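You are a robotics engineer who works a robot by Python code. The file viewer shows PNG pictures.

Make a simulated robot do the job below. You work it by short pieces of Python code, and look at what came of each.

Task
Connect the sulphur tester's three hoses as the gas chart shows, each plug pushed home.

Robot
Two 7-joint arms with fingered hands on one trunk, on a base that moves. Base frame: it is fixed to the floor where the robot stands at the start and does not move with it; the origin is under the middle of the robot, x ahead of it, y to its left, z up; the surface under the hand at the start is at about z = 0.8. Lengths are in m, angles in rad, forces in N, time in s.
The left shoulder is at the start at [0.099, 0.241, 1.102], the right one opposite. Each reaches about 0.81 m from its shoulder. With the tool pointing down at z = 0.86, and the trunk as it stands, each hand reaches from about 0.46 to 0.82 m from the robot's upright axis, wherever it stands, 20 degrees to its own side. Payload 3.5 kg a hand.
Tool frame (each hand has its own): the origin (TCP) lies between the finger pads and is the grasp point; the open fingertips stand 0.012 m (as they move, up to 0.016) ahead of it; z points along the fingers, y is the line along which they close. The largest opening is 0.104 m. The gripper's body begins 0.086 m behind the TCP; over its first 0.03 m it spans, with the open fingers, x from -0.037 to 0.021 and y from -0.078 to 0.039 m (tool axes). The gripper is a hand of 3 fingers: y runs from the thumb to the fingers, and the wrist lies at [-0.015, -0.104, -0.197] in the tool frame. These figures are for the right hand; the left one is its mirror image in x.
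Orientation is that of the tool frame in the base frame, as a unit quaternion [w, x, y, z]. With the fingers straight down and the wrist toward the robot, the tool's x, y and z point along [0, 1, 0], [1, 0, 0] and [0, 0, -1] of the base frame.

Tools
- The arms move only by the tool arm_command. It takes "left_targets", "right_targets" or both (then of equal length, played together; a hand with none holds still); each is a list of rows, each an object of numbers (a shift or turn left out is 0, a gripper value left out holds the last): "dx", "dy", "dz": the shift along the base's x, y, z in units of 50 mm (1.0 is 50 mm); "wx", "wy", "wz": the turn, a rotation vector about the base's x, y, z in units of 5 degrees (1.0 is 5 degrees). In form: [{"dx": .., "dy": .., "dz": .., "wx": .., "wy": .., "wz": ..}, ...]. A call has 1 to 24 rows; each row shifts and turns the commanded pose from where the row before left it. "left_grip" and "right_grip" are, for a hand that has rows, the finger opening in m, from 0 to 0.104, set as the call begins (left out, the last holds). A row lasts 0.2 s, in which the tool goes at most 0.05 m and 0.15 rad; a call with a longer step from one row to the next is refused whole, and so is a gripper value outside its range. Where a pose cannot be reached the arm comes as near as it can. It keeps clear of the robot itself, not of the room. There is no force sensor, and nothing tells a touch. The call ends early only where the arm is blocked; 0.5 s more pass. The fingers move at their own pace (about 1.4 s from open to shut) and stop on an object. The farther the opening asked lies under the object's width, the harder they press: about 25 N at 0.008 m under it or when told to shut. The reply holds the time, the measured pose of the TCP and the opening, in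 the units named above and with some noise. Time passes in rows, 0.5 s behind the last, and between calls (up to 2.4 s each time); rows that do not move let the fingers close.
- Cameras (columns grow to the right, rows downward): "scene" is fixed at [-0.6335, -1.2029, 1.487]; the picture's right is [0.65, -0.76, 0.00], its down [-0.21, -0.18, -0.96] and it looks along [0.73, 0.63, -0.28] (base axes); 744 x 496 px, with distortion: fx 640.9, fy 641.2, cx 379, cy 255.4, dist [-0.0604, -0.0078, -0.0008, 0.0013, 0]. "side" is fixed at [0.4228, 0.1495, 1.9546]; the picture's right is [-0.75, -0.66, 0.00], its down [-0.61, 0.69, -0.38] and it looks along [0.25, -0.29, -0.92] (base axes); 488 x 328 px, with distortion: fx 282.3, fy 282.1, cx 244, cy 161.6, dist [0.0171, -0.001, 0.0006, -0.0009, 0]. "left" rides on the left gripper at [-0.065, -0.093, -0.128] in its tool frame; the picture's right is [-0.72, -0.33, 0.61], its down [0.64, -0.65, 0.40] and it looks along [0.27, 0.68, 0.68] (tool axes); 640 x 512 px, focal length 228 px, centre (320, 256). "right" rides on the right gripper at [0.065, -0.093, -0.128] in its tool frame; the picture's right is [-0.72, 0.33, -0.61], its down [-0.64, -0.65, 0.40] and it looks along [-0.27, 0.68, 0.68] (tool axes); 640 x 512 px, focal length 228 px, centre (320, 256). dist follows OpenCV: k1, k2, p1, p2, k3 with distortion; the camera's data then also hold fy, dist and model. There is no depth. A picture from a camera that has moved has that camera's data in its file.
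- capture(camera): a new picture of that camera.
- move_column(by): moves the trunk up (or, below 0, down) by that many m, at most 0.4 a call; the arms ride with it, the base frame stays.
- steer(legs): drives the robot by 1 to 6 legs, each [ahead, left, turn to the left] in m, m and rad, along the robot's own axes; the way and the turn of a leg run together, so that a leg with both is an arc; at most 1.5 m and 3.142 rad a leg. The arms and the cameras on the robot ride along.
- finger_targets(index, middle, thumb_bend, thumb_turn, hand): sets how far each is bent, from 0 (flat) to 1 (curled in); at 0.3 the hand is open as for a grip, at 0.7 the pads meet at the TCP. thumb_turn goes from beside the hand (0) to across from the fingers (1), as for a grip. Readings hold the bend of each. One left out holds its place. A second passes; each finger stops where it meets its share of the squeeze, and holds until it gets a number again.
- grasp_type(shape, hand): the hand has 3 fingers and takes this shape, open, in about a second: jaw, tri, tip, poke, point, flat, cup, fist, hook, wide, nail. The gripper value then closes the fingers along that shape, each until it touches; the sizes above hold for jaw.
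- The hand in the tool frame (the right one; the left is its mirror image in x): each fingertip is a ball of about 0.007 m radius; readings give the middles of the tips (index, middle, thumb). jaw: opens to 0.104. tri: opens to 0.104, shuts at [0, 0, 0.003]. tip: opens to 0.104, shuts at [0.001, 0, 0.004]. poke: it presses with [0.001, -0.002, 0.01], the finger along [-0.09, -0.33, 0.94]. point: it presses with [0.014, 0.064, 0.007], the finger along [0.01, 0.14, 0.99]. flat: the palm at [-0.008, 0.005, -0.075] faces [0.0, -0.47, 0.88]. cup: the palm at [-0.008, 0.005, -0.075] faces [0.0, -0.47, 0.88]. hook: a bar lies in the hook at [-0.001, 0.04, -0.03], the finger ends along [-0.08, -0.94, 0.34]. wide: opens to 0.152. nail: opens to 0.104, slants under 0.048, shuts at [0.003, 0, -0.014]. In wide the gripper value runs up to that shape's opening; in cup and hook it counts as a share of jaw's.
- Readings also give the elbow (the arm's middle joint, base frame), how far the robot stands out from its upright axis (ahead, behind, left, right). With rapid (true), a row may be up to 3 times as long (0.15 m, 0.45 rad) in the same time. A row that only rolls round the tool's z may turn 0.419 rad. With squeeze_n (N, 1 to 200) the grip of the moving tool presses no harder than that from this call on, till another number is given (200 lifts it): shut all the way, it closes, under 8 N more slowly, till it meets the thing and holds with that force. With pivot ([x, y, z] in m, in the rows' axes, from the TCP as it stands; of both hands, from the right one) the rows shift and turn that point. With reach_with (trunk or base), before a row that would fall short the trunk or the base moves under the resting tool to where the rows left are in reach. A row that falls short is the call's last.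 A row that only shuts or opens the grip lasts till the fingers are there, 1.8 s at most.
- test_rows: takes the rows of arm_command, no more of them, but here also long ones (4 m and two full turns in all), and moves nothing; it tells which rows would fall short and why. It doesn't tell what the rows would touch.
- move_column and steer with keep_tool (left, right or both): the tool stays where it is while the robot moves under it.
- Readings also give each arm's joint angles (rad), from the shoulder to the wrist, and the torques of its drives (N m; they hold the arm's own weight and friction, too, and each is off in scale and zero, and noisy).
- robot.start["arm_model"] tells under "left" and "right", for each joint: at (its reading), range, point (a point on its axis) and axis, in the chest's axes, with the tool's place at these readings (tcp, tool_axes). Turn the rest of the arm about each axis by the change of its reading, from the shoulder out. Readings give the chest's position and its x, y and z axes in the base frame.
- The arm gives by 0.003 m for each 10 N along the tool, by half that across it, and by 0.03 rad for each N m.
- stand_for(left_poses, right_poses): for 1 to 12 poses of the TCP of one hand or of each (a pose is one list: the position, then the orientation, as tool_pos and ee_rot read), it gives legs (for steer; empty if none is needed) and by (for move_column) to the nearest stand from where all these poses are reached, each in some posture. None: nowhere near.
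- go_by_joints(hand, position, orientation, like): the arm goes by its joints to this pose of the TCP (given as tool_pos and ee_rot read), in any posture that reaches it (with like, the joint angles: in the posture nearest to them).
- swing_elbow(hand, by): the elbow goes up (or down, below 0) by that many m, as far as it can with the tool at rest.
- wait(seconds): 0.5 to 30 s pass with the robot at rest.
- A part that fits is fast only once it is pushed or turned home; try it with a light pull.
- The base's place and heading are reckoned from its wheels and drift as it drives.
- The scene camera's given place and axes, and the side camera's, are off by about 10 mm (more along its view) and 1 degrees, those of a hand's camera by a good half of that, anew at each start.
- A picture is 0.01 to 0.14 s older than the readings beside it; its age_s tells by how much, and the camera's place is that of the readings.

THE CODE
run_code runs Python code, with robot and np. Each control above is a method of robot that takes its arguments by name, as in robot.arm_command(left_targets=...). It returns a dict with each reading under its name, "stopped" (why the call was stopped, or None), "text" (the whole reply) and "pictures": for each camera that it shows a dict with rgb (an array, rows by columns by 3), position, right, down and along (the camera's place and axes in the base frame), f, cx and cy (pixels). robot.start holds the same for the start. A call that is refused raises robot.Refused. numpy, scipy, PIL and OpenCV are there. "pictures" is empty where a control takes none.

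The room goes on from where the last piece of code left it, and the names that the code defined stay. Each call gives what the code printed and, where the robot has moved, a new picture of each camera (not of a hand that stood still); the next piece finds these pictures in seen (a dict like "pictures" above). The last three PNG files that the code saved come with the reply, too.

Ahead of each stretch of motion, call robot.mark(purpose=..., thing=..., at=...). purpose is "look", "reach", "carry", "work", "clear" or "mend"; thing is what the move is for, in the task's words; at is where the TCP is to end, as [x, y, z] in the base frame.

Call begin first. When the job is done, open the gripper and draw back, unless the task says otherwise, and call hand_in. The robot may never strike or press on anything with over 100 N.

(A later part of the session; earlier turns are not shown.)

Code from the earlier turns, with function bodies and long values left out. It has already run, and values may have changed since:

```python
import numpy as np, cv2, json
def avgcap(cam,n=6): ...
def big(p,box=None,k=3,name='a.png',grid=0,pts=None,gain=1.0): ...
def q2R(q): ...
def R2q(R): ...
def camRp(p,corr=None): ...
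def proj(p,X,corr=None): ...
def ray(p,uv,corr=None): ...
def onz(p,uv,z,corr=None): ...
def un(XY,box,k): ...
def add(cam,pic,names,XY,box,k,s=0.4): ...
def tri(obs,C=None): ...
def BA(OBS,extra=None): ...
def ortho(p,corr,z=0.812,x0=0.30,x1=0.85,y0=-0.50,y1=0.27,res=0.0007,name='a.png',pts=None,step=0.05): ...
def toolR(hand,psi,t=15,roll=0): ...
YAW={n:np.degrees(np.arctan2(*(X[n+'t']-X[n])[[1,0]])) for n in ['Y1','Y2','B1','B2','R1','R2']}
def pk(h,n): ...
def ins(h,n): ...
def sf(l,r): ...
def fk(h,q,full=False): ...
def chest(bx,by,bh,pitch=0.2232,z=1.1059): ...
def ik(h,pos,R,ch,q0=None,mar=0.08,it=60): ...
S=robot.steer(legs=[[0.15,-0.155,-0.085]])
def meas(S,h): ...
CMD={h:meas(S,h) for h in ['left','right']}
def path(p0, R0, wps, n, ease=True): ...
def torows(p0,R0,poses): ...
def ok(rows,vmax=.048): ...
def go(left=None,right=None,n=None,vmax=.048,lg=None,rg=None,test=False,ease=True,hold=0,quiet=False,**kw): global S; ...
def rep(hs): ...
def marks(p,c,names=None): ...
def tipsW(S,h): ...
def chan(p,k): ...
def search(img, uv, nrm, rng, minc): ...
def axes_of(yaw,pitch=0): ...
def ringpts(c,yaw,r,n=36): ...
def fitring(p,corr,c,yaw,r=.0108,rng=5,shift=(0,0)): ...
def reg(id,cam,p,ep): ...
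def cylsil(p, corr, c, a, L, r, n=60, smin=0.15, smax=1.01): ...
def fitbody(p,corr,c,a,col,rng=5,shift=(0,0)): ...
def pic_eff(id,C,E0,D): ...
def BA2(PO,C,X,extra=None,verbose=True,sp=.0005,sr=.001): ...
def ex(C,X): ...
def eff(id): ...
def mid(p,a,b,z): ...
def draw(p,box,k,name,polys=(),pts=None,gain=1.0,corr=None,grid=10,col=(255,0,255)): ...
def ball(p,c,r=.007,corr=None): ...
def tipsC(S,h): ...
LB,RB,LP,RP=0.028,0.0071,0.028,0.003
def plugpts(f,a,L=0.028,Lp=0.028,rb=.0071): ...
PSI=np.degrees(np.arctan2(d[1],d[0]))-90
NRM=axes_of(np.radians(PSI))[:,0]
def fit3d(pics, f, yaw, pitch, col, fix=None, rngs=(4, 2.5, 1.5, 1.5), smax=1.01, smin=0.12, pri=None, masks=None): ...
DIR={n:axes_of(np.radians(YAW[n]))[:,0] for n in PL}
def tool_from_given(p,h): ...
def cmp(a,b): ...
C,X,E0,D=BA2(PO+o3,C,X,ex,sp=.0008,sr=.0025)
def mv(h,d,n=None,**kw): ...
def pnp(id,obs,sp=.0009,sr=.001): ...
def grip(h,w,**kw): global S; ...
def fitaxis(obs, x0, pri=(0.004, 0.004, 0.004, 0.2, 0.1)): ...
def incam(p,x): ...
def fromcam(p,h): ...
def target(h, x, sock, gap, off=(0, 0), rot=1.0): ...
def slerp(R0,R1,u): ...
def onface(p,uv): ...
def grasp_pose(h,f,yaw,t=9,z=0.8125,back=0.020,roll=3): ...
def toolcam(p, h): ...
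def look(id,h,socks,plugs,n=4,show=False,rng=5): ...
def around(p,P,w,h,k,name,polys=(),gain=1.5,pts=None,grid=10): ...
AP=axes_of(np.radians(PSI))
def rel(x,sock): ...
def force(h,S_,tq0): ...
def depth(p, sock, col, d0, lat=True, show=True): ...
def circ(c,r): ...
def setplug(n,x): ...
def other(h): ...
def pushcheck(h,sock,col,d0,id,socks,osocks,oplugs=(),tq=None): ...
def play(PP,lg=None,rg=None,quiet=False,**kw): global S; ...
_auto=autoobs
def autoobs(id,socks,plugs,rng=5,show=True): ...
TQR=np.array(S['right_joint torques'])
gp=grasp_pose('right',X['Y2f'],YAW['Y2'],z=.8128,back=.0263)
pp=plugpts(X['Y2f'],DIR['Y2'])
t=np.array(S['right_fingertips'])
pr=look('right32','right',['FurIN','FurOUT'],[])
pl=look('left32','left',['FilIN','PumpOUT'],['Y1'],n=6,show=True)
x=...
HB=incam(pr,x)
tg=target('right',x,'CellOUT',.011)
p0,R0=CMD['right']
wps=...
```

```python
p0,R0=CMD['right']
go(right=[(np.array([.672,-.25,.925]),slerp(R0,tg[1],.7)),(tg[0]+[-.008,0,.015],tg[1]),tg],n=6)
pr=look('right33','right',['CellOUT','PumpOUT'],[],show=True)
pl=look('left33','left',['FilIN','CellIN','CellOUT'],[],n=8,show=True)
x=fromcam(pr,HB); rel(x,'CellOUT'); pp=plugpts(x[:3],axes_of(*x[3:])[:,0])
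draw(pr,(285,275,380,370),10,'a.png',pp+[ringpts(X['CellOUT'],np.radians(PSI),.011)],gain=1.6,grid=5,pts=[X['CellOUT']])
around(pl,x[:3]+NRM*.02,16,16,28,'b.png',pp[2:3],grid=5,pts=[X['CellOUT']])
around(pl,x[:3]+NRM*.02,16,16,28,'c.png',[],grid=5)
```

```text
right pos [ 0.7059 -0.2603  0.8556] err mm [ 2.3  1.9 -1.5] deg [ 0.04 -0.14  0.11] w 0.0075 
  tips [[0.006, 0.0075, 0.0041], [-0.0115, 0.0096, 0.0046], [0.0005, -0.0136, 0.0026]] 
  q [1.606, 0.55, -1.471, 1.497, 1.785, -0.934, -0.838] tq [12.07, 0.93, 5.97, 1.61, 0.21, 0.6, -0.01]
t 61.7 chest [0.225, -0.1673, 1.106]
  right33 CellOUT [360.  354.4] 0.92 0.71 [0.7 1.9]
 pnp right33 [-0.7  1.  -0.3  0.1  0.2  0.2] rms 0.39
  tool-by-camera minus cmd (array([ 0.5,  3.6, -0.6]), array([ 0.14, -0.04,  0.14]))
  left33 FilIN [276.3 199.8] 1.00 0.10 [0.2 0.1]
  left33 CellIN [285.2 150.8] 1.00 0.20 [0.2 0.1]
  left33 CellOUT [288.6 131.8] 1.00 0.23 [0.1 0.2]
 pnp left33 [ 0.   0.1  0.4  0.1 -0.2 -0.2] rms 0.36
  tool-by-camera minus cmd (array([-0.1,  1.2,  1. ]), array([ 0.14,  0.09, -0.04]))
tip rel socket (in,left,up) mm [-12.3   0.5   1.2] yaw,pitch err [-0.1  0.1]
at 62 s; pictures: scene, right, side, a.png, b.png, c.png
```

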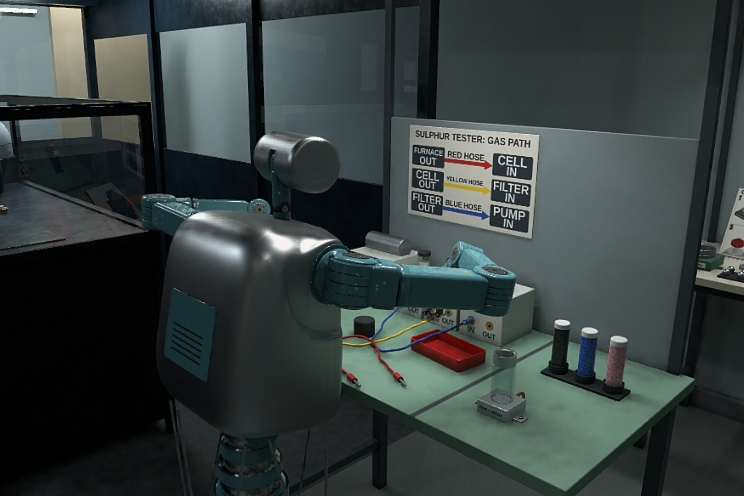

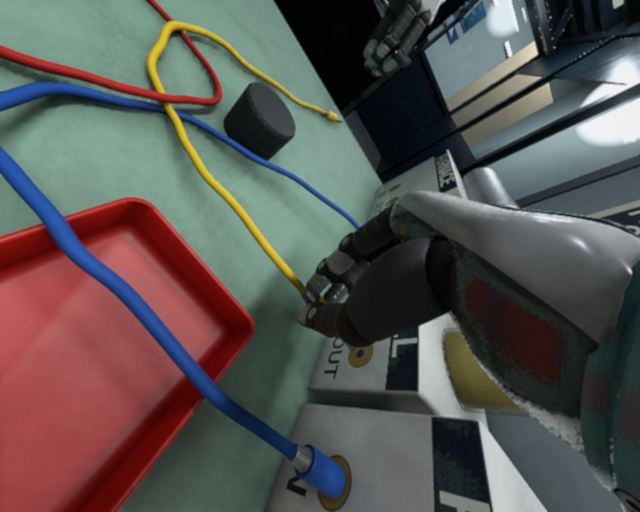

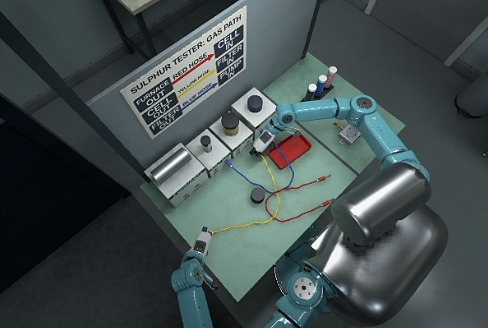

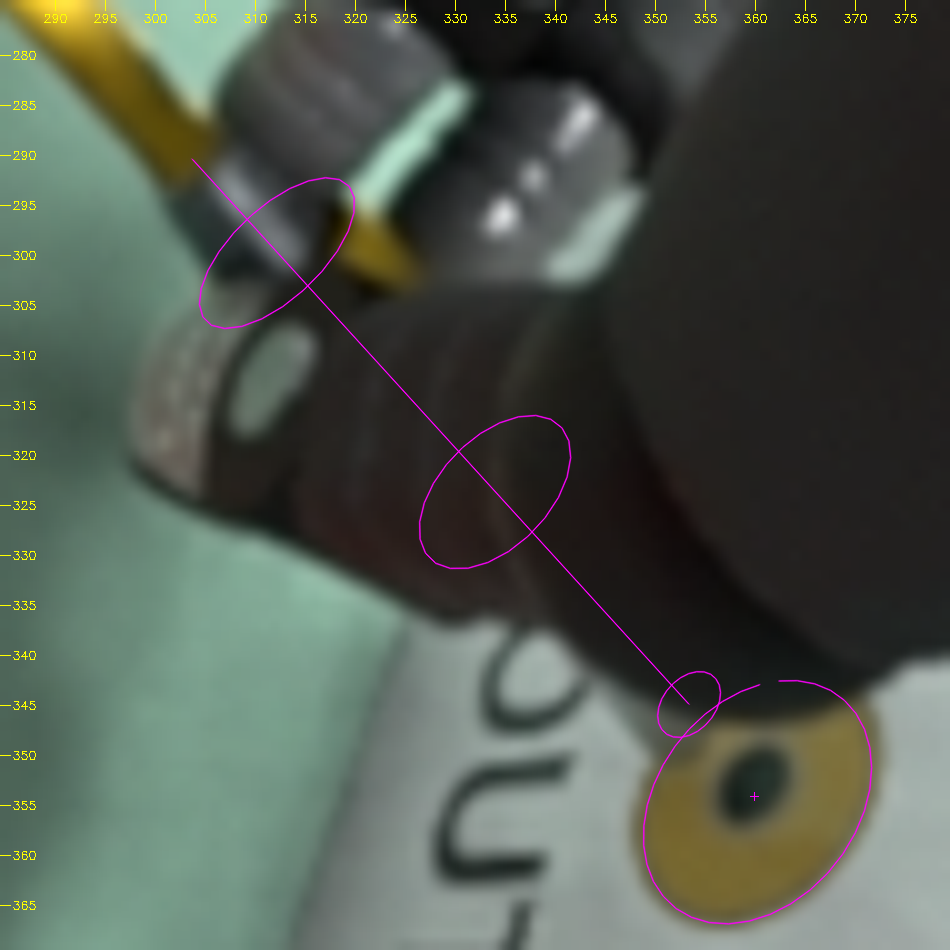

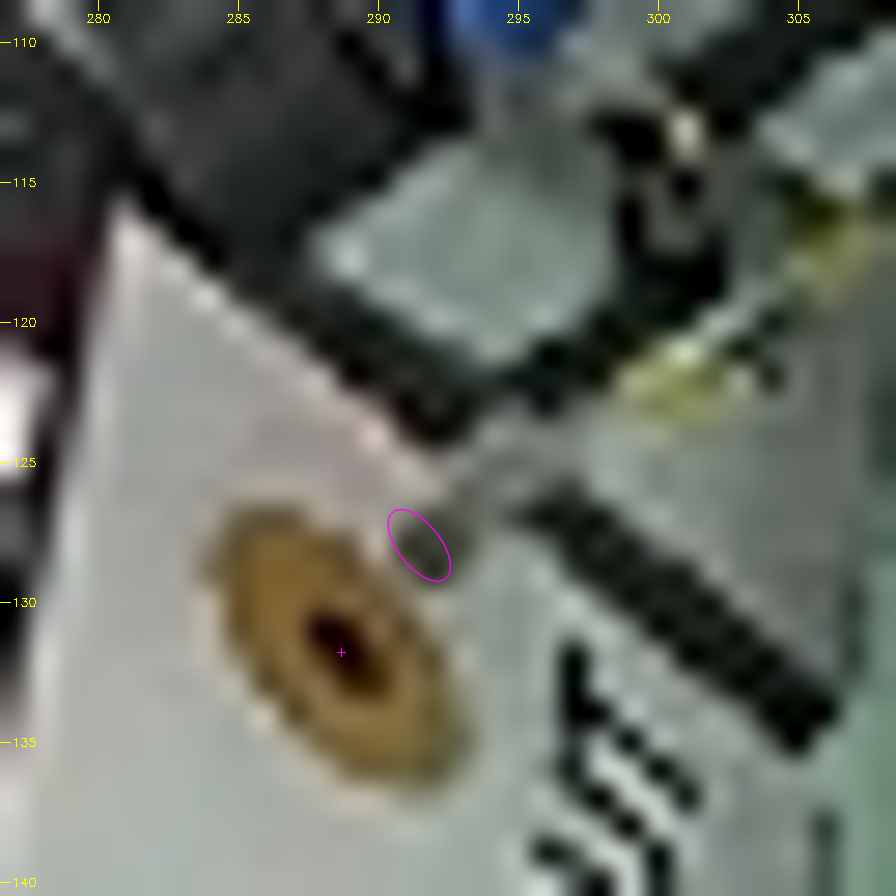

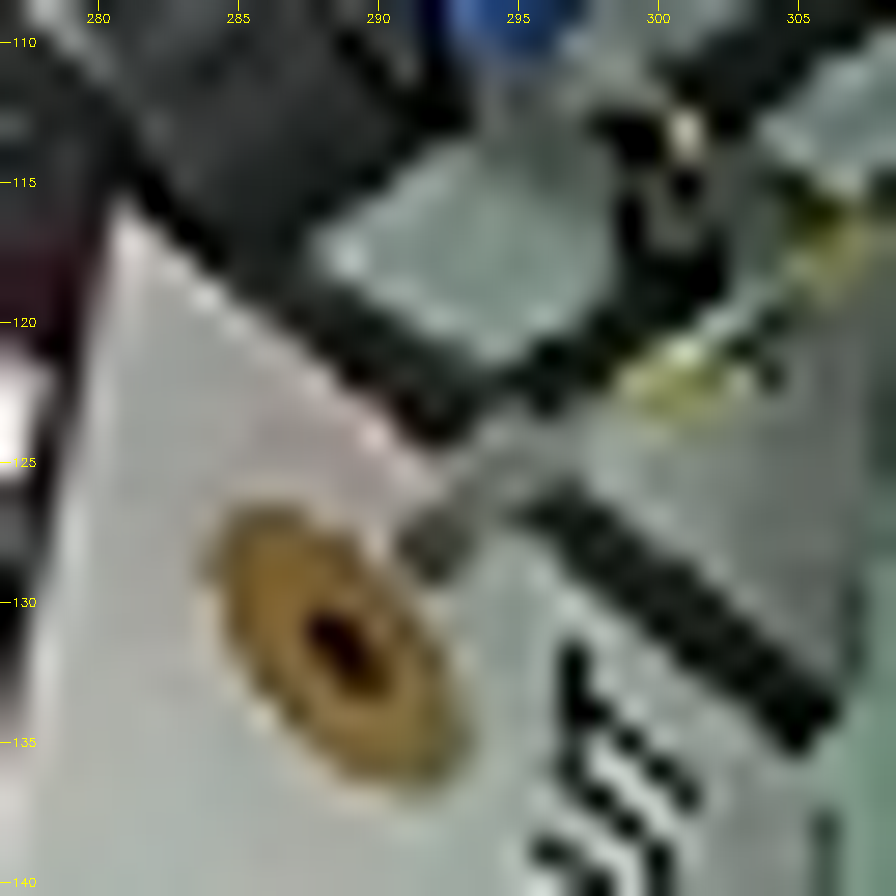

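```python
pr=pnp('right33',[('right33','CellOUT',np.array([359.8,353.2]),.15)])
x=fitaxis([(pr,LP,(352.5,347.3),.4,.8),(pr,-.038,(304.2,290.2),.5,1),(pl,LP,(291.7,128.1),.2,.4)],fromcam(pr,HB),pri=(.001,.0015,.0015,.05,.04)); rel(x,'CellOUT'); HB=incam(pr,x)
tg=target('right',x,'CellOUT',.0025,rot=.8)
robot.mark(purpose='work',thing='yellow hose plug into CELL OUT',at=[float(v) for v in tg[0]+NRM*.031])
TQR=np.array(S['right_joint torques'])
go(right=[tg],n=2); TQR=(TQR+np.array(S['right_joint torques']))/2
pr=look('right34','right',['CellOUT'],[],show=True)
pl=look('left34','left',['FilIN','CellIN'],[],n=8)
x=fromcam(pr,HB); rel(x,'CellOUT'); pp=plugpts(x[:3],axes_of(*x[3:])[:,0])
draw(pr,(330,325,380,370),18,'a.png',pp[2:3]+[ringpts(X['CellOUT'],np.radians(PSI),.011)],gain=1.6,grid=5,pts=[X['CellOUT']])
around(pl,x[:3]+NRM*.025,14,14,30,'b.png',pp[2:3],grid=5,pts=[X['CellOUT']])
```

```text
pnp right33 [-0.4  0.3 -0.3  0.   0.1  0.1] rms 0.06
front [ 0.7295 -0.2653  0.8567] tip [ 0.7573 -0.2688  0.8563] yaw,pitch [-7.  -0.7] sd [0.5 0.5 0.5 1.  1. ] res [-0.1 -0.6  0.   0.2  0.3 -0.2]
tip rel socket (in,left,up) mm [-11.3  -1.5   0.1] yaw,pitch err [-1.9 -0.7]
right pos [ 0.712  -0.262   0.8548] err mm [-0.2  0.9 -1.7] deg [0.07 0.01 0.17] w 0.0075 
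  tips [[0.006, 0.0075, 0.0041], [-0.0115, 0.0096, 0.0046], [0.0005, -0.0136, 0.0026]] 
  q [1.599, 0.529, -1.454, 1.445, 1.812, -0.958, -0.909] tq [11.8, 0.37, 6.29, 1.05, 0.34, 0.41, -0.13]
t 62.6 chest [0.2249, -0.1674, 1.1059]
  right34 CellOUT [354.4 349. ] 0.58 0.07 [-0.2  3.1]
 pnp right34 [-0.7  1.8  0.2  0.2  0.1  0.3] rms 0.56
  tool-by-camera minus cmd (array([ 0.5,  2.6, -0.8]), array([0.05, 0.08, 0.15]))
 pnp left34 [ 0.  -0.2  0.4 -0.1 -0.1 -0.1] rms 0.13
  tool-by-camera minus cmd (array([-0.1,  0.8,  0.8]), array([ 0.12,  0.11, -0.04]))
tip rel socket (in,left,up) mm [-2.8 -0.4 -0.3] yaw,pitch err [-0.4 -0.2]
at 63 s; pictures: scene, right, side, a.png, b.png
```

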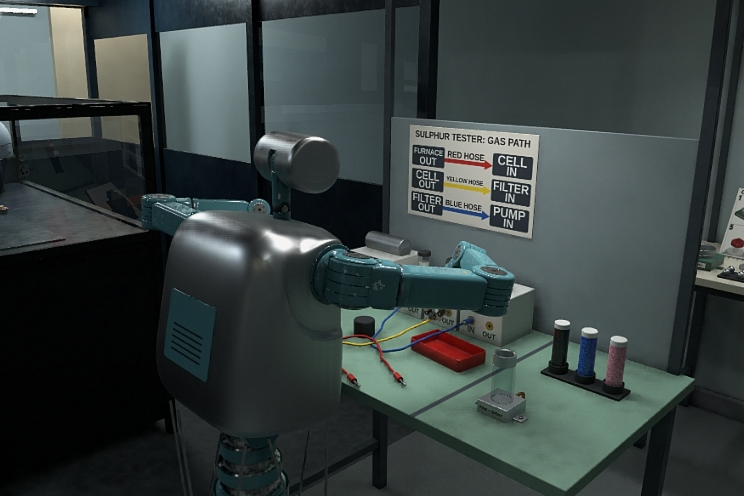

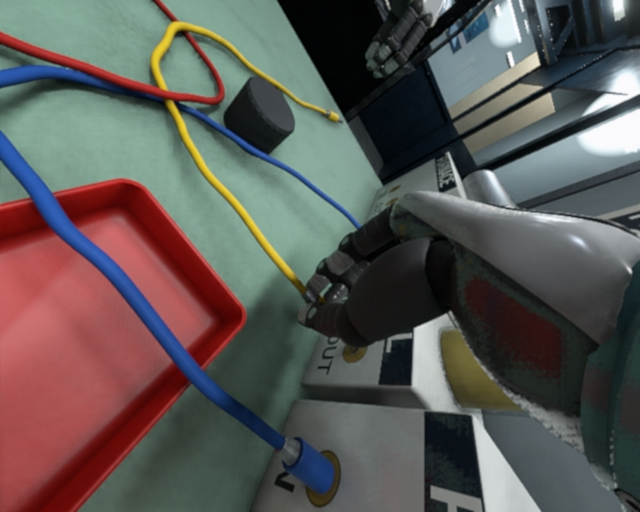

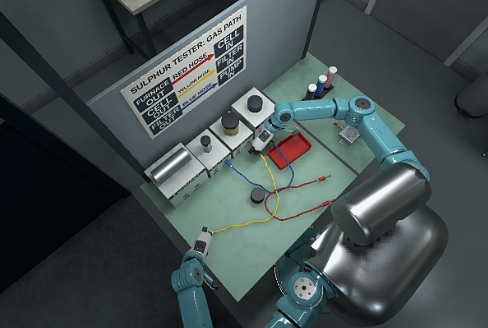

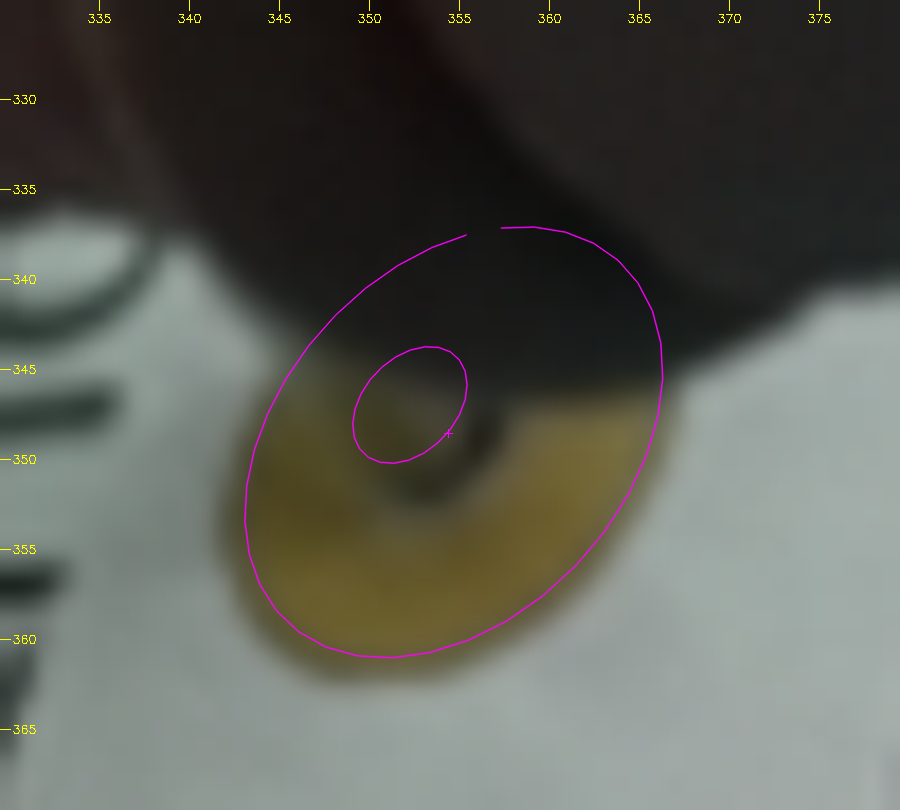

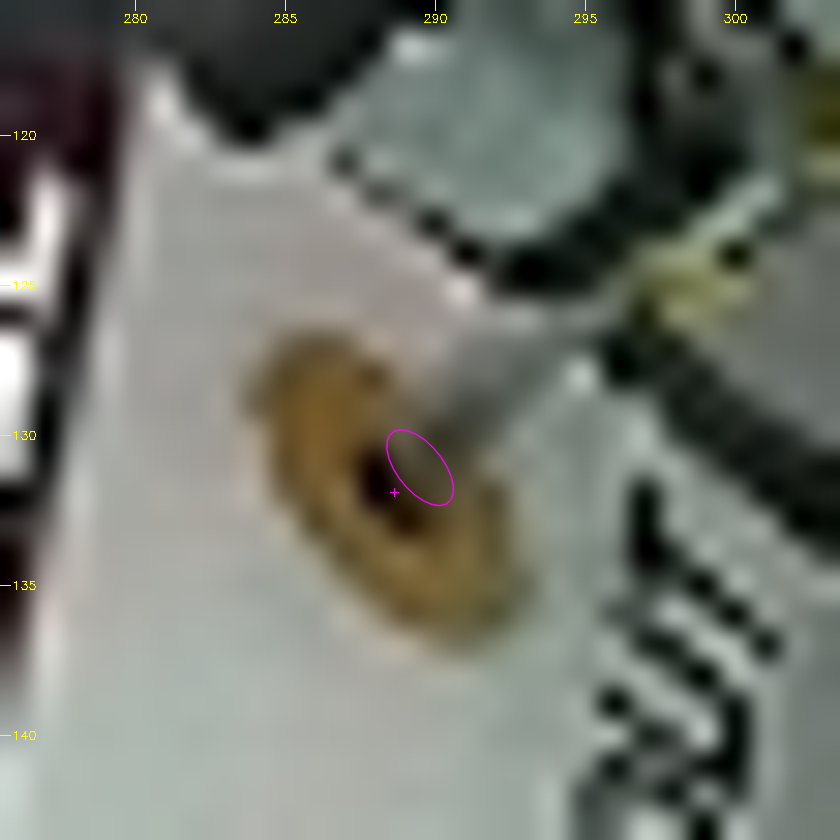

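```python
mv('right',NRM*.017+[0,0.0002,0],3,quiet=True); F=force('right',S,TQR)
if F@NRM<9:
    mv('right',NRM*.019+AP[:,1]*-.0004+[0,0,-.001],4,squeeze_n=13)
pr,pl=pushcheck('right','CellOUT','Y',.022,'35',[],['FilIN','CellIN'],[],TQR) if False else (None,None)
force('right',S,TQR)
def ringfix(id,h,sock,n=4):
    # locate the hand camera by a ring that holds a plug or is partly hidden
    return look(id,h,[sock],[],n=n,show=True)
pr=ringfix('right35','right','PumpIN')
pl=look('left35','left',['FilIN','CellIN'],[],n=6)
x=fromcam(pr,HB); rel(x,'CellOUT'); d=depth(pr,'CellOUT','Y',.022); pp=plugpts(X['CellOUT']+NRM*(d+.0008-LP),NRM)
draw(pr,(275,262,365,352),10,'a.png',pp,gain=2)
around(pl,X['CellOUT']-NRM*.02,22,22,20,'b.png',pp,pts=[X['CellOUT']])
```

```text
force on world (in,left,up) N [ 3.2 -0.8  0.5]
right pos [ 0.7406 -0.2652  0.8555] err mm [-7.5  1.1 -0. ] deg [0.14 0.68 0.77] w 0.0066 
  tips [[0.0073, 0.0082, 0.0046], [-0.0103, 0.0089, 0.0026], [0.0033, -0.0126, 0.0029]] 
  q [1.593, 0.435, -1.412, 1.232, 1.866, -1.038, -1.04] tq [15.51, 2.37, 6.82, -2.88, -2.03, 3.26, -0.67]
t 64.9 chest [0.2222, -0.167, 1.1067]
 force on world (in,left,up) N [16.5  1.4 -3. ]
  right35 PumpIN [288.4 453.5] 0.72 0.16 [-2.6  2.3]
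 pnp right35 [ 0.5  1.1  0.6  0.2 -0.2  0.1] rms 0.26
  tool-by-camera minus cmd (array([-6.3,  4.5,  0.9]), array([0.16, 0.82, 0.69]))
 pnp left35 [ 0.2  0.3  0.7 -0.4 -0.3  0.1] rms 0.37
  tool-by-camera minus cmd (array([-2.1,  0.9,  2.5]), array([0.29, 0.06, 0.04]))
tip rel socket (in,left,up) mm [26.3  1.2 -0.4] yaw,pitch err [ 0.2 -1. ]
 depth mm 21.4 lat 1.0 score 40.3
at 65 s; pictures: scene, right, side, a.png, b.png
```

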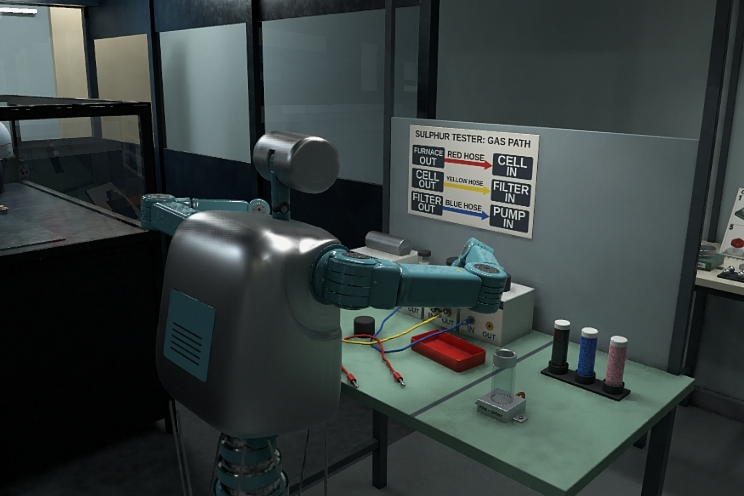

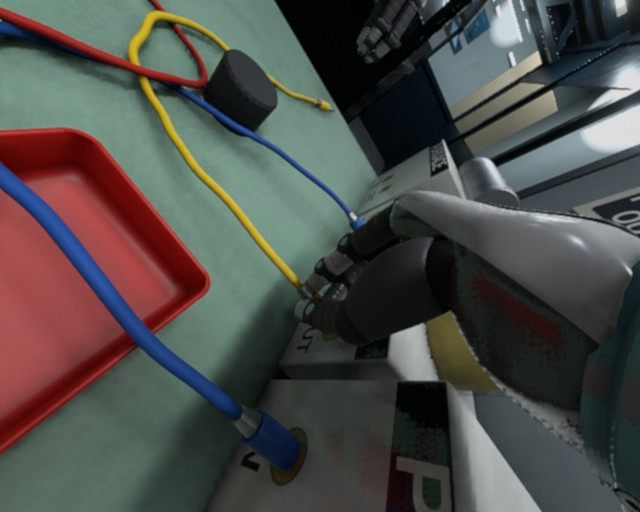

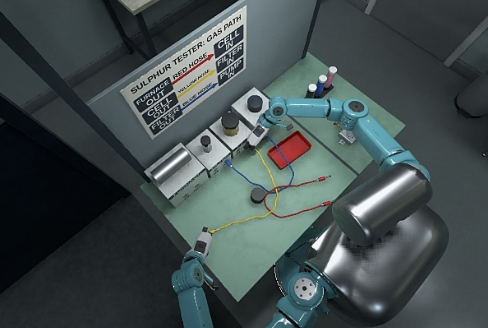

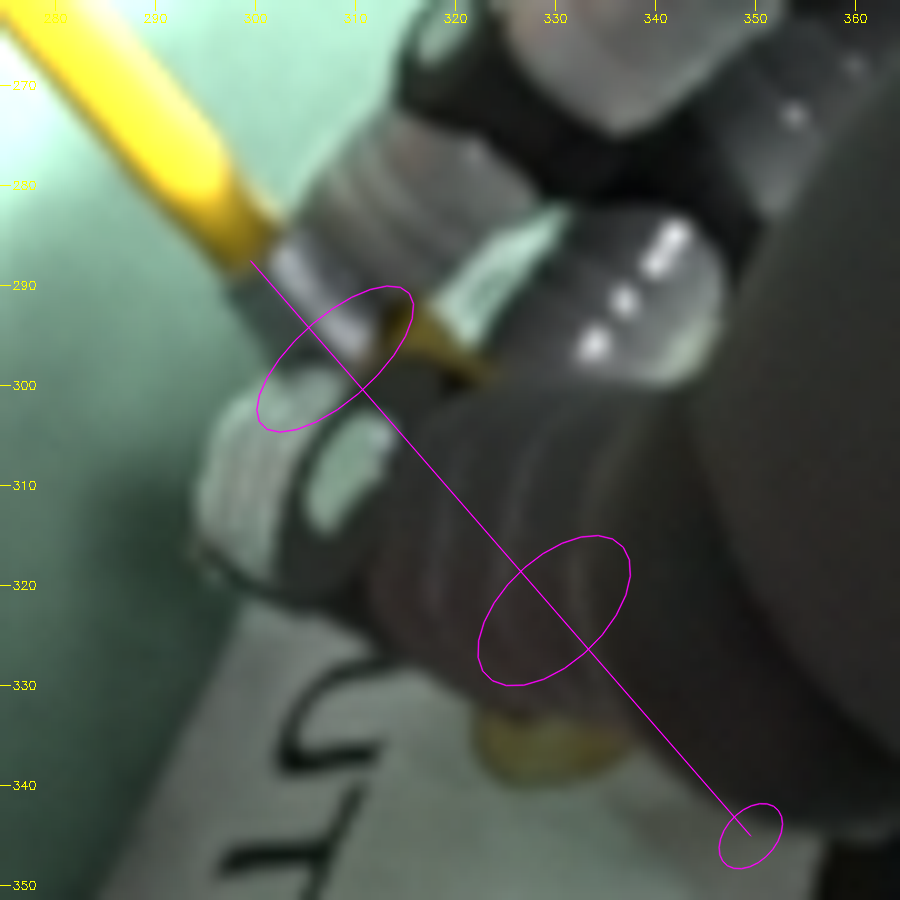

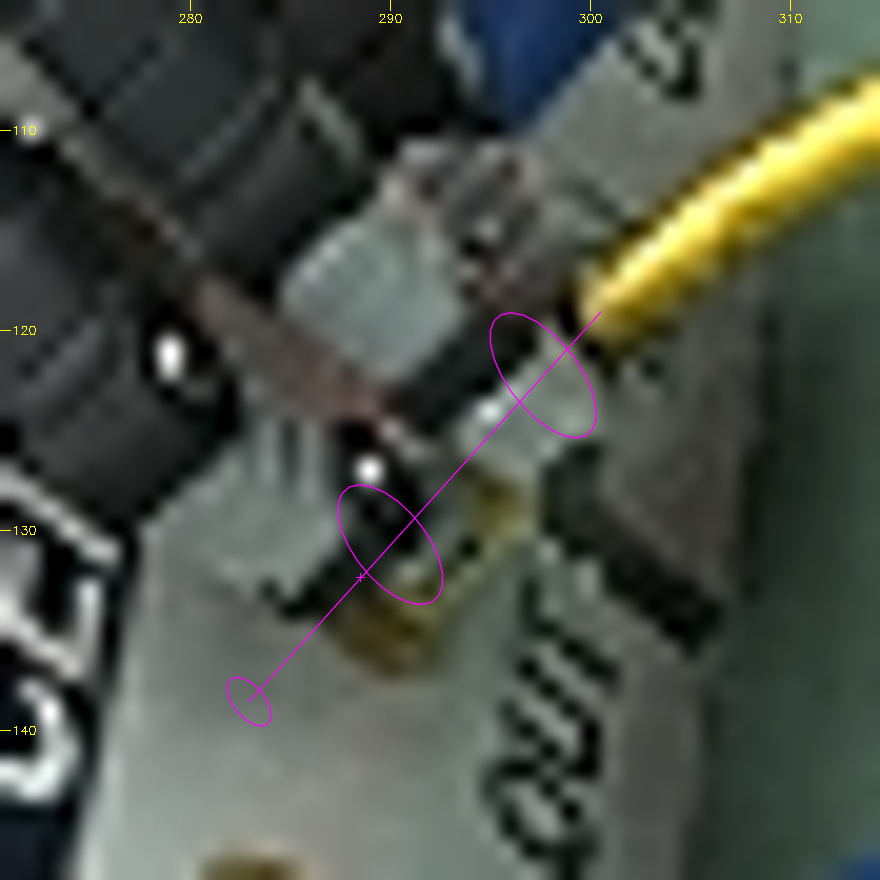

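```python
mv('right',NRM*.0095+AP[:,1]*-.0007+[0,0,.0006],3); force('right',S,TQR)
pr=ringfix('right36','right','PumpIN')
pl=look('left36','left',['FilIN','CellIN'],[],n=6)
x=fromcam(pr,HB); rel(x,'CellOUT'); d=depth(pr,'CellOUT','Y',.026); pp=plugpts(X['CellOUT'],NRM)
draw(pr,(275,262,365,352),10,'a.png',pp,gain=2)
around(pl,X['CellOUT']-NRM*.02,22,22,20,'b.png',pp,pts=[X['CellOUT']])
draw(pl,(290,20,500,330),3.3,'c.png',[circ(X['puck'],.0265)],gain=1.2,grid=20)
```

```text
right pos [ 0.7475 -0.2642  0.8565] err mm [-10.    3.6   0.4] deg [0.24 0.91 1.01] w 0.0066 
  tips [[0.0073, 0.0082, 0.0046], [-0.0103, 0.0089, 0.0026], [0.0033, -0.0126, 0.0029]] 
  q [1.592, 0.408, -1.401, 1.173, 1.878, -1.059, -1.075] tq [17.37, 4.22, 7.94, -5.01, -3.08, 4.67, -1.04]
t 65.8 chest [0.2206, -0.1663, 1.1064]
 force on world (in,left,up) N [24.5  0.6 -2.8]
  right36 PumpIN [280.3 447.4] 0.72 0.17 [-2.5  3.1]
 pnp right36 [ 0.4  1.4  0.5  0.2 -0.1  0.1] rms 0.26
  tool-by-camera minus cmd (array([-9.5,  5.4,  0.3]), array([0.12, 1.  , 0.92]))
 pnp left36 [-0.1  0.3 -0.3  0.1  0.1 -0.1] rms 0.21
  tool-by-camera minus cmd (array([-2.6,  1. ,  2.4]), array([ 0.19, -0.05,  0.01]))
tip rel socket (in,left,up) mm [32.5  1.3 -0.5] yaw,pitch err [ 0.4 -1.2]
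 depth mm 27.0 lat 1.0 score 49.7
at 66 s; pictures: scene, right, side, a.png, b.png, c.png
```

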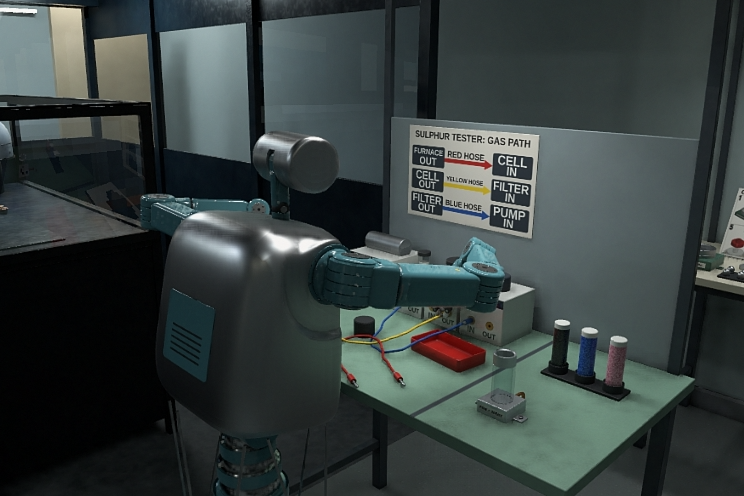

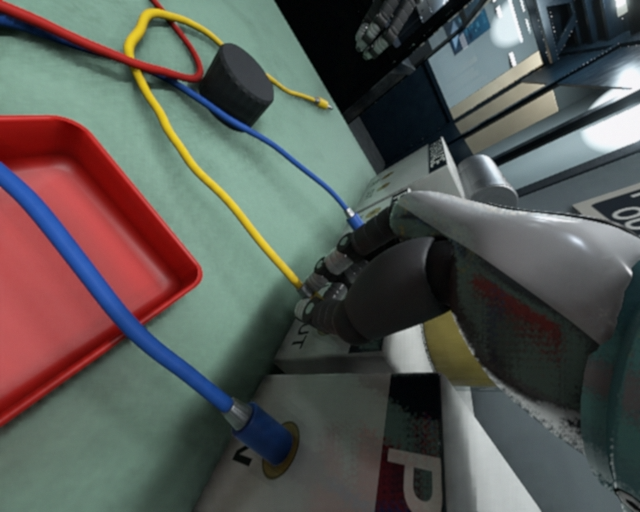

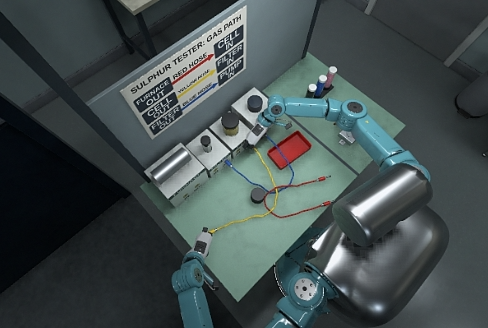

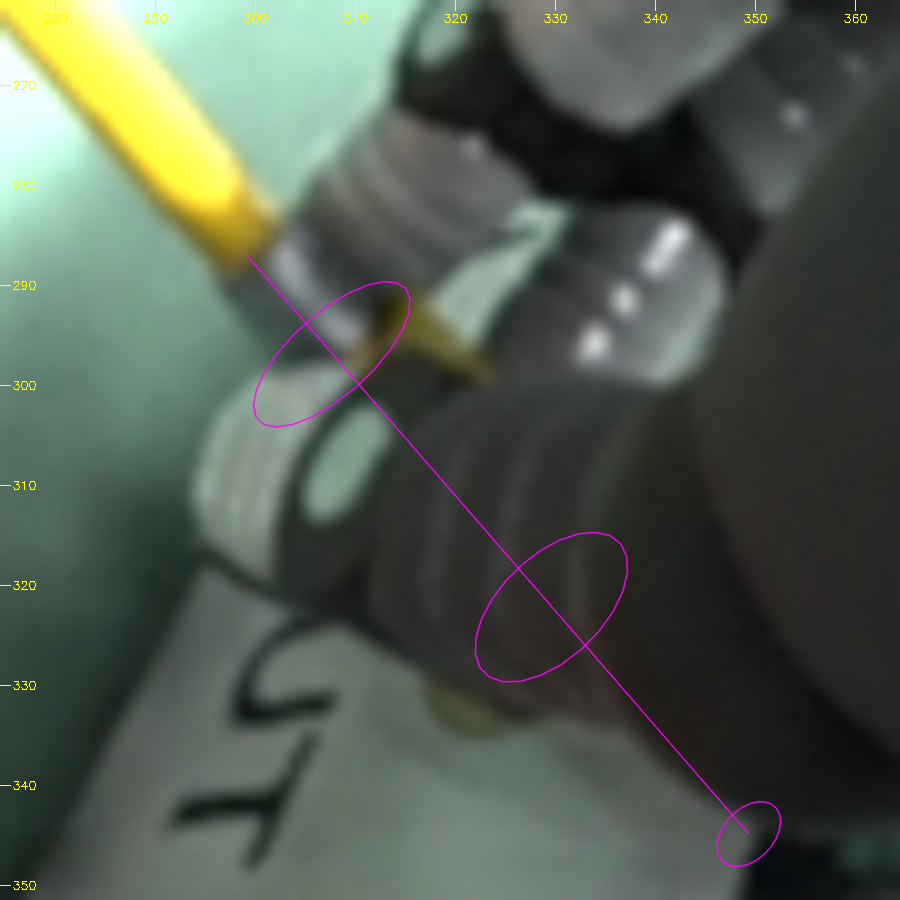

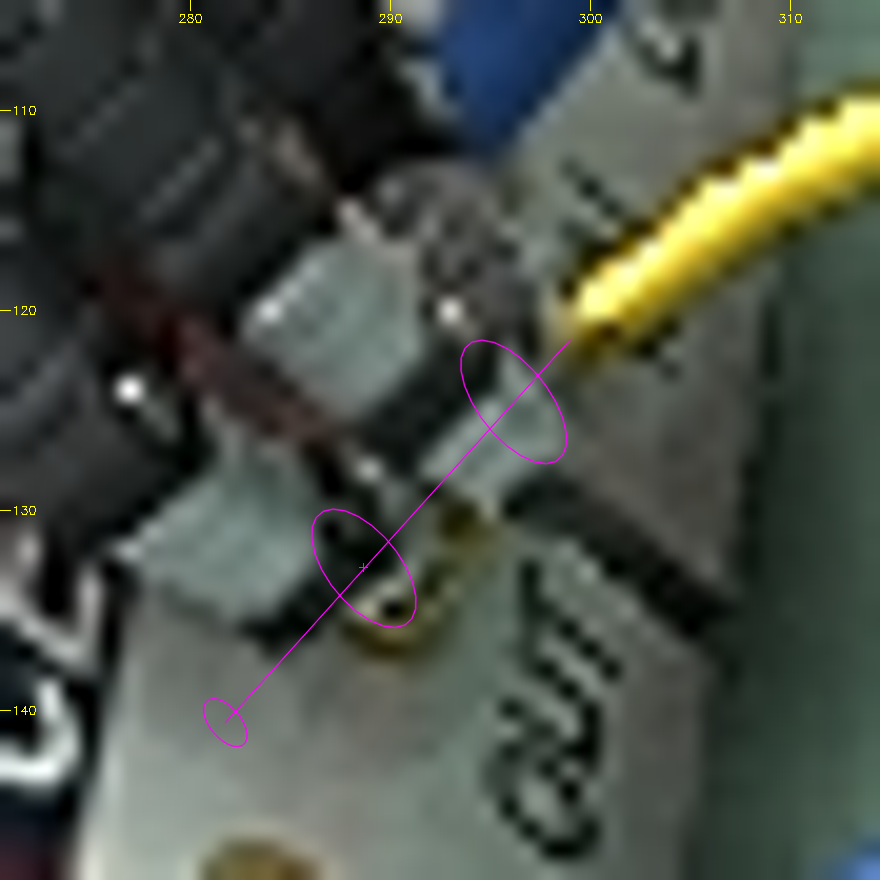

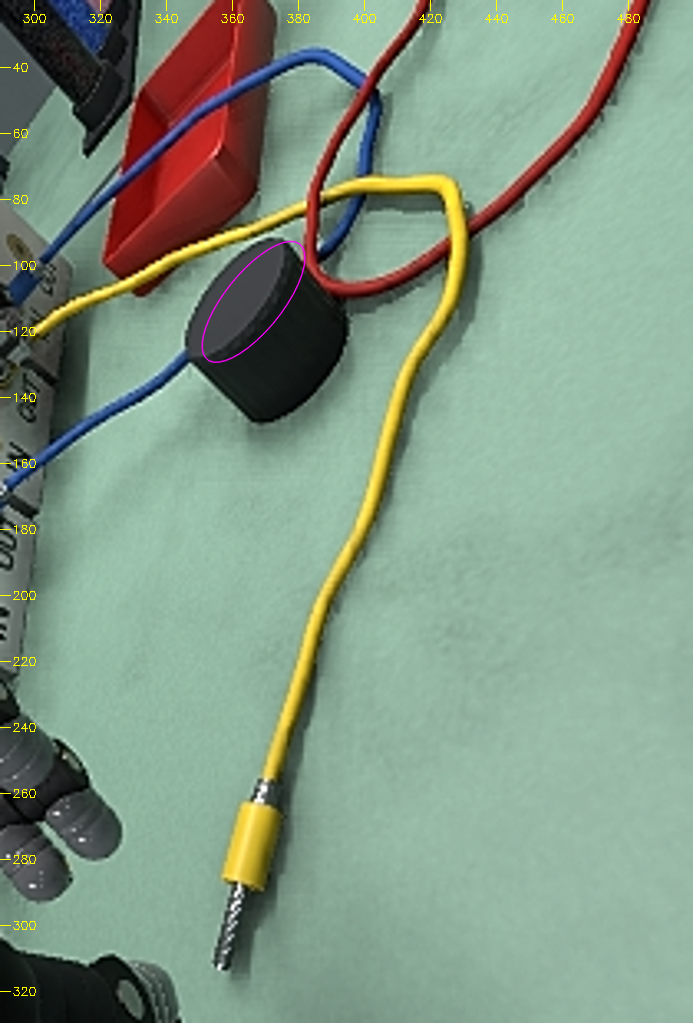

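```python
robot.mark(purpose='work',thing='light pull on the yellow plug in CELL OUT',at=[float(v) for v in CMD['right'][0]-NRM*.016])
mv('right',-NRM*.016+AP[:,1]*.001+[0,0,.0003],3); force('right',S,TQR)
pr=ringfix('right37','right','PumpIN')
x=fromcam(pr,HB); rel(x,'CellOUT'); d=depth(pr,'CellOUT','Y',.026)
pl=look('left37','left',['FilIN','CellIN'],[],n=6)
f0=onz(pl,(361.5,287.5),.8147); r0=onz(pl,(368.5,262),.8147); d=f0-r0
x1,sd,k=fit3d([pl],f0,np.arctan2(d[1],d[0]),0,'Y',rngs=(4,2.5,1.5,1.5),pri=[.01,.01,.0002,.3,.005]); print('Y1',x1[:3],np.degrees(x1[3:]),sd,k)
around(pl,x1[:3],40,40,11,'a.png',plugpts(x1[:3],axes_of(*x1[3:])[:,0]))
setplug('Y1',x1)
gp=grasp_pose('left',X['Y1f'],YAW['Y1'],z=.8120,back=.0246)
go(left=[(gp[0]+[0,0,.03],gp[1]),gp],test=True)
```

```text
right pos [ 0.7433 -0.2651  0.8568] err mm [1.7 0.3 0.4] deg [ 0.06 -0.1   0.17] w 0.0054 
  tips [[0.0061, 0.0078, 0.0039], [-0.0111, 0.0094, 0.0043], [0.0012, -0.0135, 0.0026]] 
  q [1.588, 0.445, -1.405, 1.253, 1.845, -1.023, -1.025] tq [10.97, 0.89, 4.33, 2.22, 0.49, -0.09, 0.12]
t 66.8 chest [0.2235, -0.1668, 1.1075]
 force on world (in,left,up) N [-3.  -0.5 -1.6]
  right37 PumpIN [285.5 449.6] 0.72 0.19 [-2.3  3.8]
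 pnp right37 [ 0.3  1.6  0.4  0.2 -0.1  0.2] rms 0.26
  tool-by-camera minus cmd (array([ 3.5,  2.9, -0.1]), array([ 0.11, -0.06,  0.17]))
tip rel socket (in,left,up) mm [29.7  0.3  0.3] yaw,pitch err [-0.3 -0.1]
 depth mm 27.2 lat 0.0 score 37.4
 pnp left37 [-0.3 -0.2  0.3 -0.1 -0.1 -0.4] rms 0.3
  tool-by-camera minus cmd (array([-0.7,  0.9,  1.3]), array([0.19, 0.07, 0.08]))
Y1 [0.6342 0.1253 0.8147] [66.9553 -0.0138] [0.0003 0.0002 0.0002 0.0161 0.005 ] [45]
9 every row is in reach
left fingertips at the last pose, as now bent (base frame): [[0.641, 0.09, 0.808], [0.647, 0.106, 0.811], [0.604, 0.113, 0.808]]
at 67 s; pictures: scene, right, side, a.png
```

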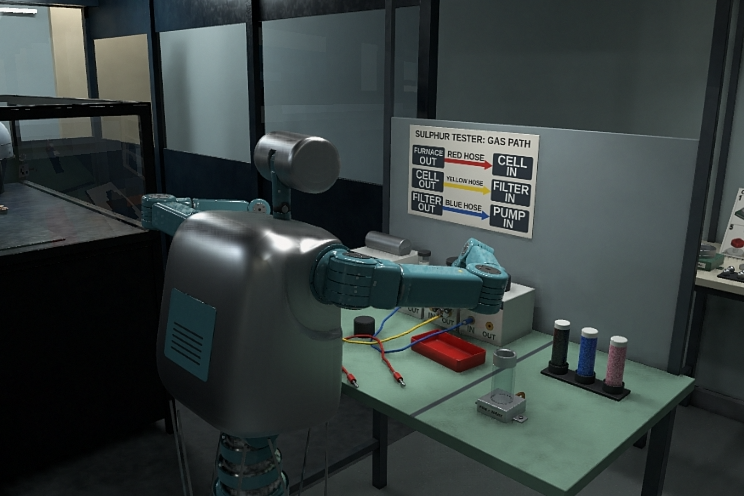

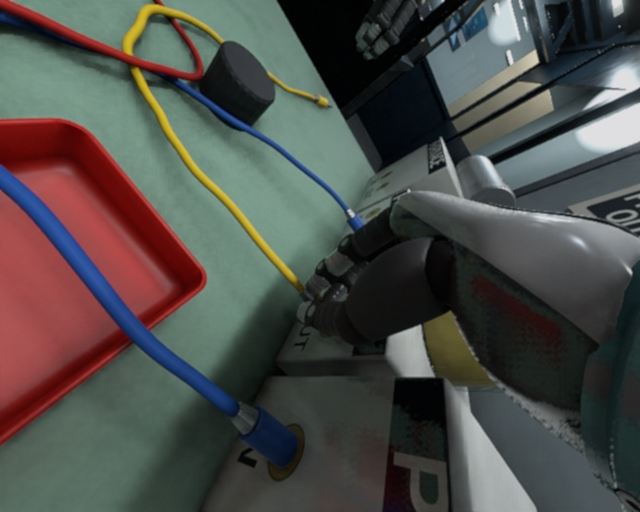

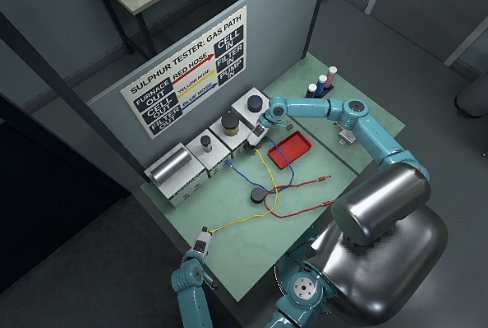

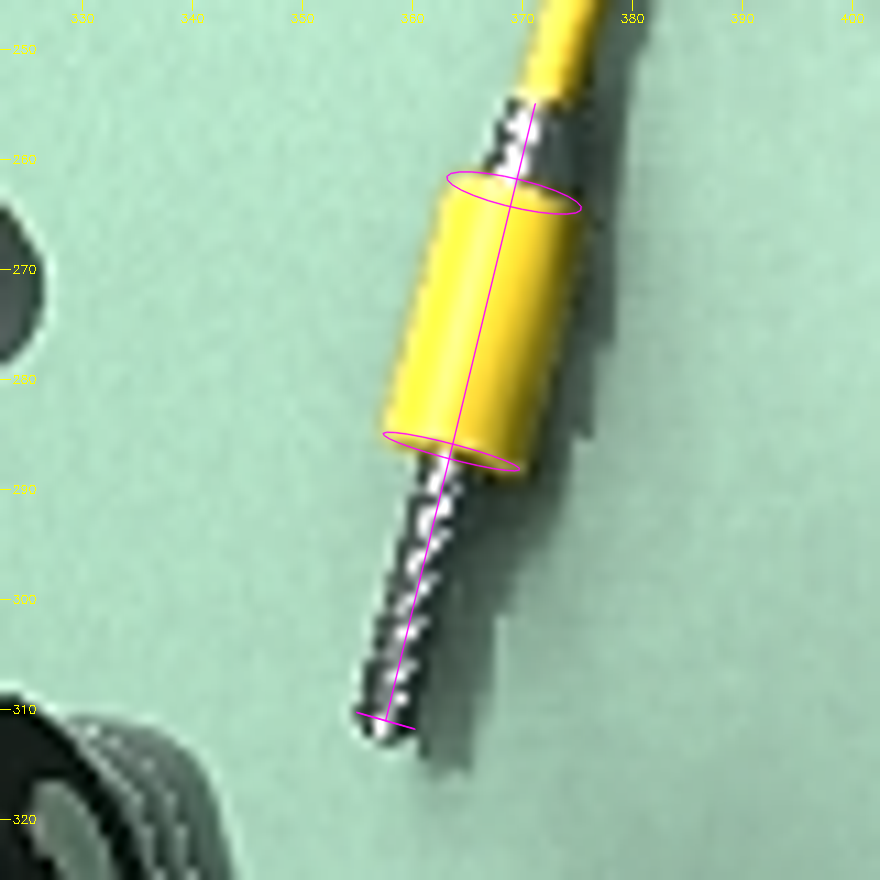

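```python
REFL=incam(eff('left21'),np.r_[.7038,-.0150,.8146,np.radians(24),0])   # where the blue plug lay in the left camera at the good grasp
robot.mark(purpose='clear',thing='yellow hose plug in CELL OUT',at=[0.728,-0.285,0.915])
grip('right',0.03)
robot.mark(purpose='reach',thing='second yellow hose plug',at=[float(v) for v in gp[0]])
p0,R0=CMD['right']; pl0,Rl0=CMD['left']
go(left=[(gp[0]+[-.005,.015,.06],slerp(Rl0,gp[1],.8)),(gp[0]+[0,0,.033],gp[1])],right=[(p0+[-.002,0,.025],R0),(np.array([.728,-.285,.915]),toolR('right',-10,9))],n=7,lg=0.028)
pl=look('left38','left',['FurOUT','FurIN','FilIN','CellIN'],[],n=6,show=True)
pr=look('right38','right',['CellIN','FilIN','FurOUT','PumpOUT'],[],show=True)
x1,sd,k=fit3d([pl],X['Y1f'],np.radians(YAW['Y1']),0,'Y',rngs=(3,2,1.5,1.5),pri=[.002,.002,.0002,.05,.005]); print('Y1',x1[:3],np.degrees(x1[3:]),sd,k)
around(pl,x1[:3],45,45,10,'a.png',plugpts(x1[:3],axes_of(*x1[3:])[:,0]))
pq=sum([plugpts(X[n],NRM) for n in ['CellOUT','FilOUT','PumpIN']],[])
around(pl,X['CellIN'],70,70,7,'b.png',pq)
around(pr,X['CellOUT']-NRM*.015,45,45,10,'c.png',pq)
print(fromcam(pl,REFL)[:3]-x1[:3])
```

```text
right pos [ 0.7428 -0.2653  0.8555] err mm [ 1.2  0.1 -0.9] deg [0.19 0.01 0.07] w 0.0315 
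  tips [[0.0061, 0.0223, 0.0034], [-0.0111, 0.022, 0.0023], [0.0, -0.0227, 0.0032]] 
  q [1.587, 0.447, -1.407, 1.257, 1.843, -1.023, -1.023] tq [13.37, 0.1, 5.61, 1.45, 0.33, 0.44, -0.09]
t 67.9 chest [0.2232, -0.1668, 1.1075]
left pos [0.6236 0.1011 0.8456] err mm [-1.  -1.6  0.6] deg [ 0.02 -0.15  0.05] w 0.0282 
  tips [[-0.0062, 0.0204, 0.004], [0.011, 0.0213, 0.0041], [-0.0005, -0.0225, 0.0029]] 
  q [1.168, 1.438, -1.187, 2.412, 0.731, -1.04, 0.806] tq [6.21, 5.29, 5.93, -0.17, -0.34, 0.31, -0.04]
right pos [ 0.7285 -0.2851  0.9142] err mm [ 0.5 -0.1 -0.8] deg [-0.06 -0.44  0.1 ] w 0.0317 
  tips [[0.0061, 0.0223, 0.0034], [-0.0111, 0.022, 0.0023], [0.0, -0.0227, 0.0032]] 
  q [1.742, 0.55, -1.454, 1.447, 1.784, -1.042, -0.714] tq [12.1, 0.1, 6.18, 0.35, 0.28, 0.47, -0.1]
t 69.7 chest [0.2242, -0.1668, 1.1045]
  left38 FurOUT [277.5 178.4] 1.00 0.06 [1.3 0.1]
  left38 FilIN [315.5 104.7] 1.00 0.04 [1.1 0.2]
  left38 CellIN [370.3  -1.6] 0.39 0.05 [0.8 0.8]
 pnp left38 [-0.   0.8  1.4  0.3 -0.4 -0. ] rms 0.48
  tool-by-camera minus cmd (array([-1.4,  0. ,  1.6]), array([-0.03, -0.08, -0.07]))
  right38 FilIN [344.2 208.3] 1.00 0.18 [0.5 0.1]
  right38 FurOUT [355.9 177.6] 1.00 0.27 [0.4 0.1]
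  right38 PumpOUT [229.9 506. ] 0.53 0.04 [-1.   2.5]
 pnp right38 [ 0.3  0.9 -0.8 -0.6  0.1  1. ] rms 0.5
  tool-by-camera minus cmd (array([ 2. ,  1.3, -1.4]), array([ 0.  , -0.21,  0.04]))
Y1 [0.6341 0.1254 0.8147] [65.5851  0.0133] [0.0009 0.0018 0.0002 0.0202 0.005 ] [21]
[0.0006 0.0005 0.0316]
at 70 s; pictures: scene, right, left, side, a.png, b.png, c.png
```

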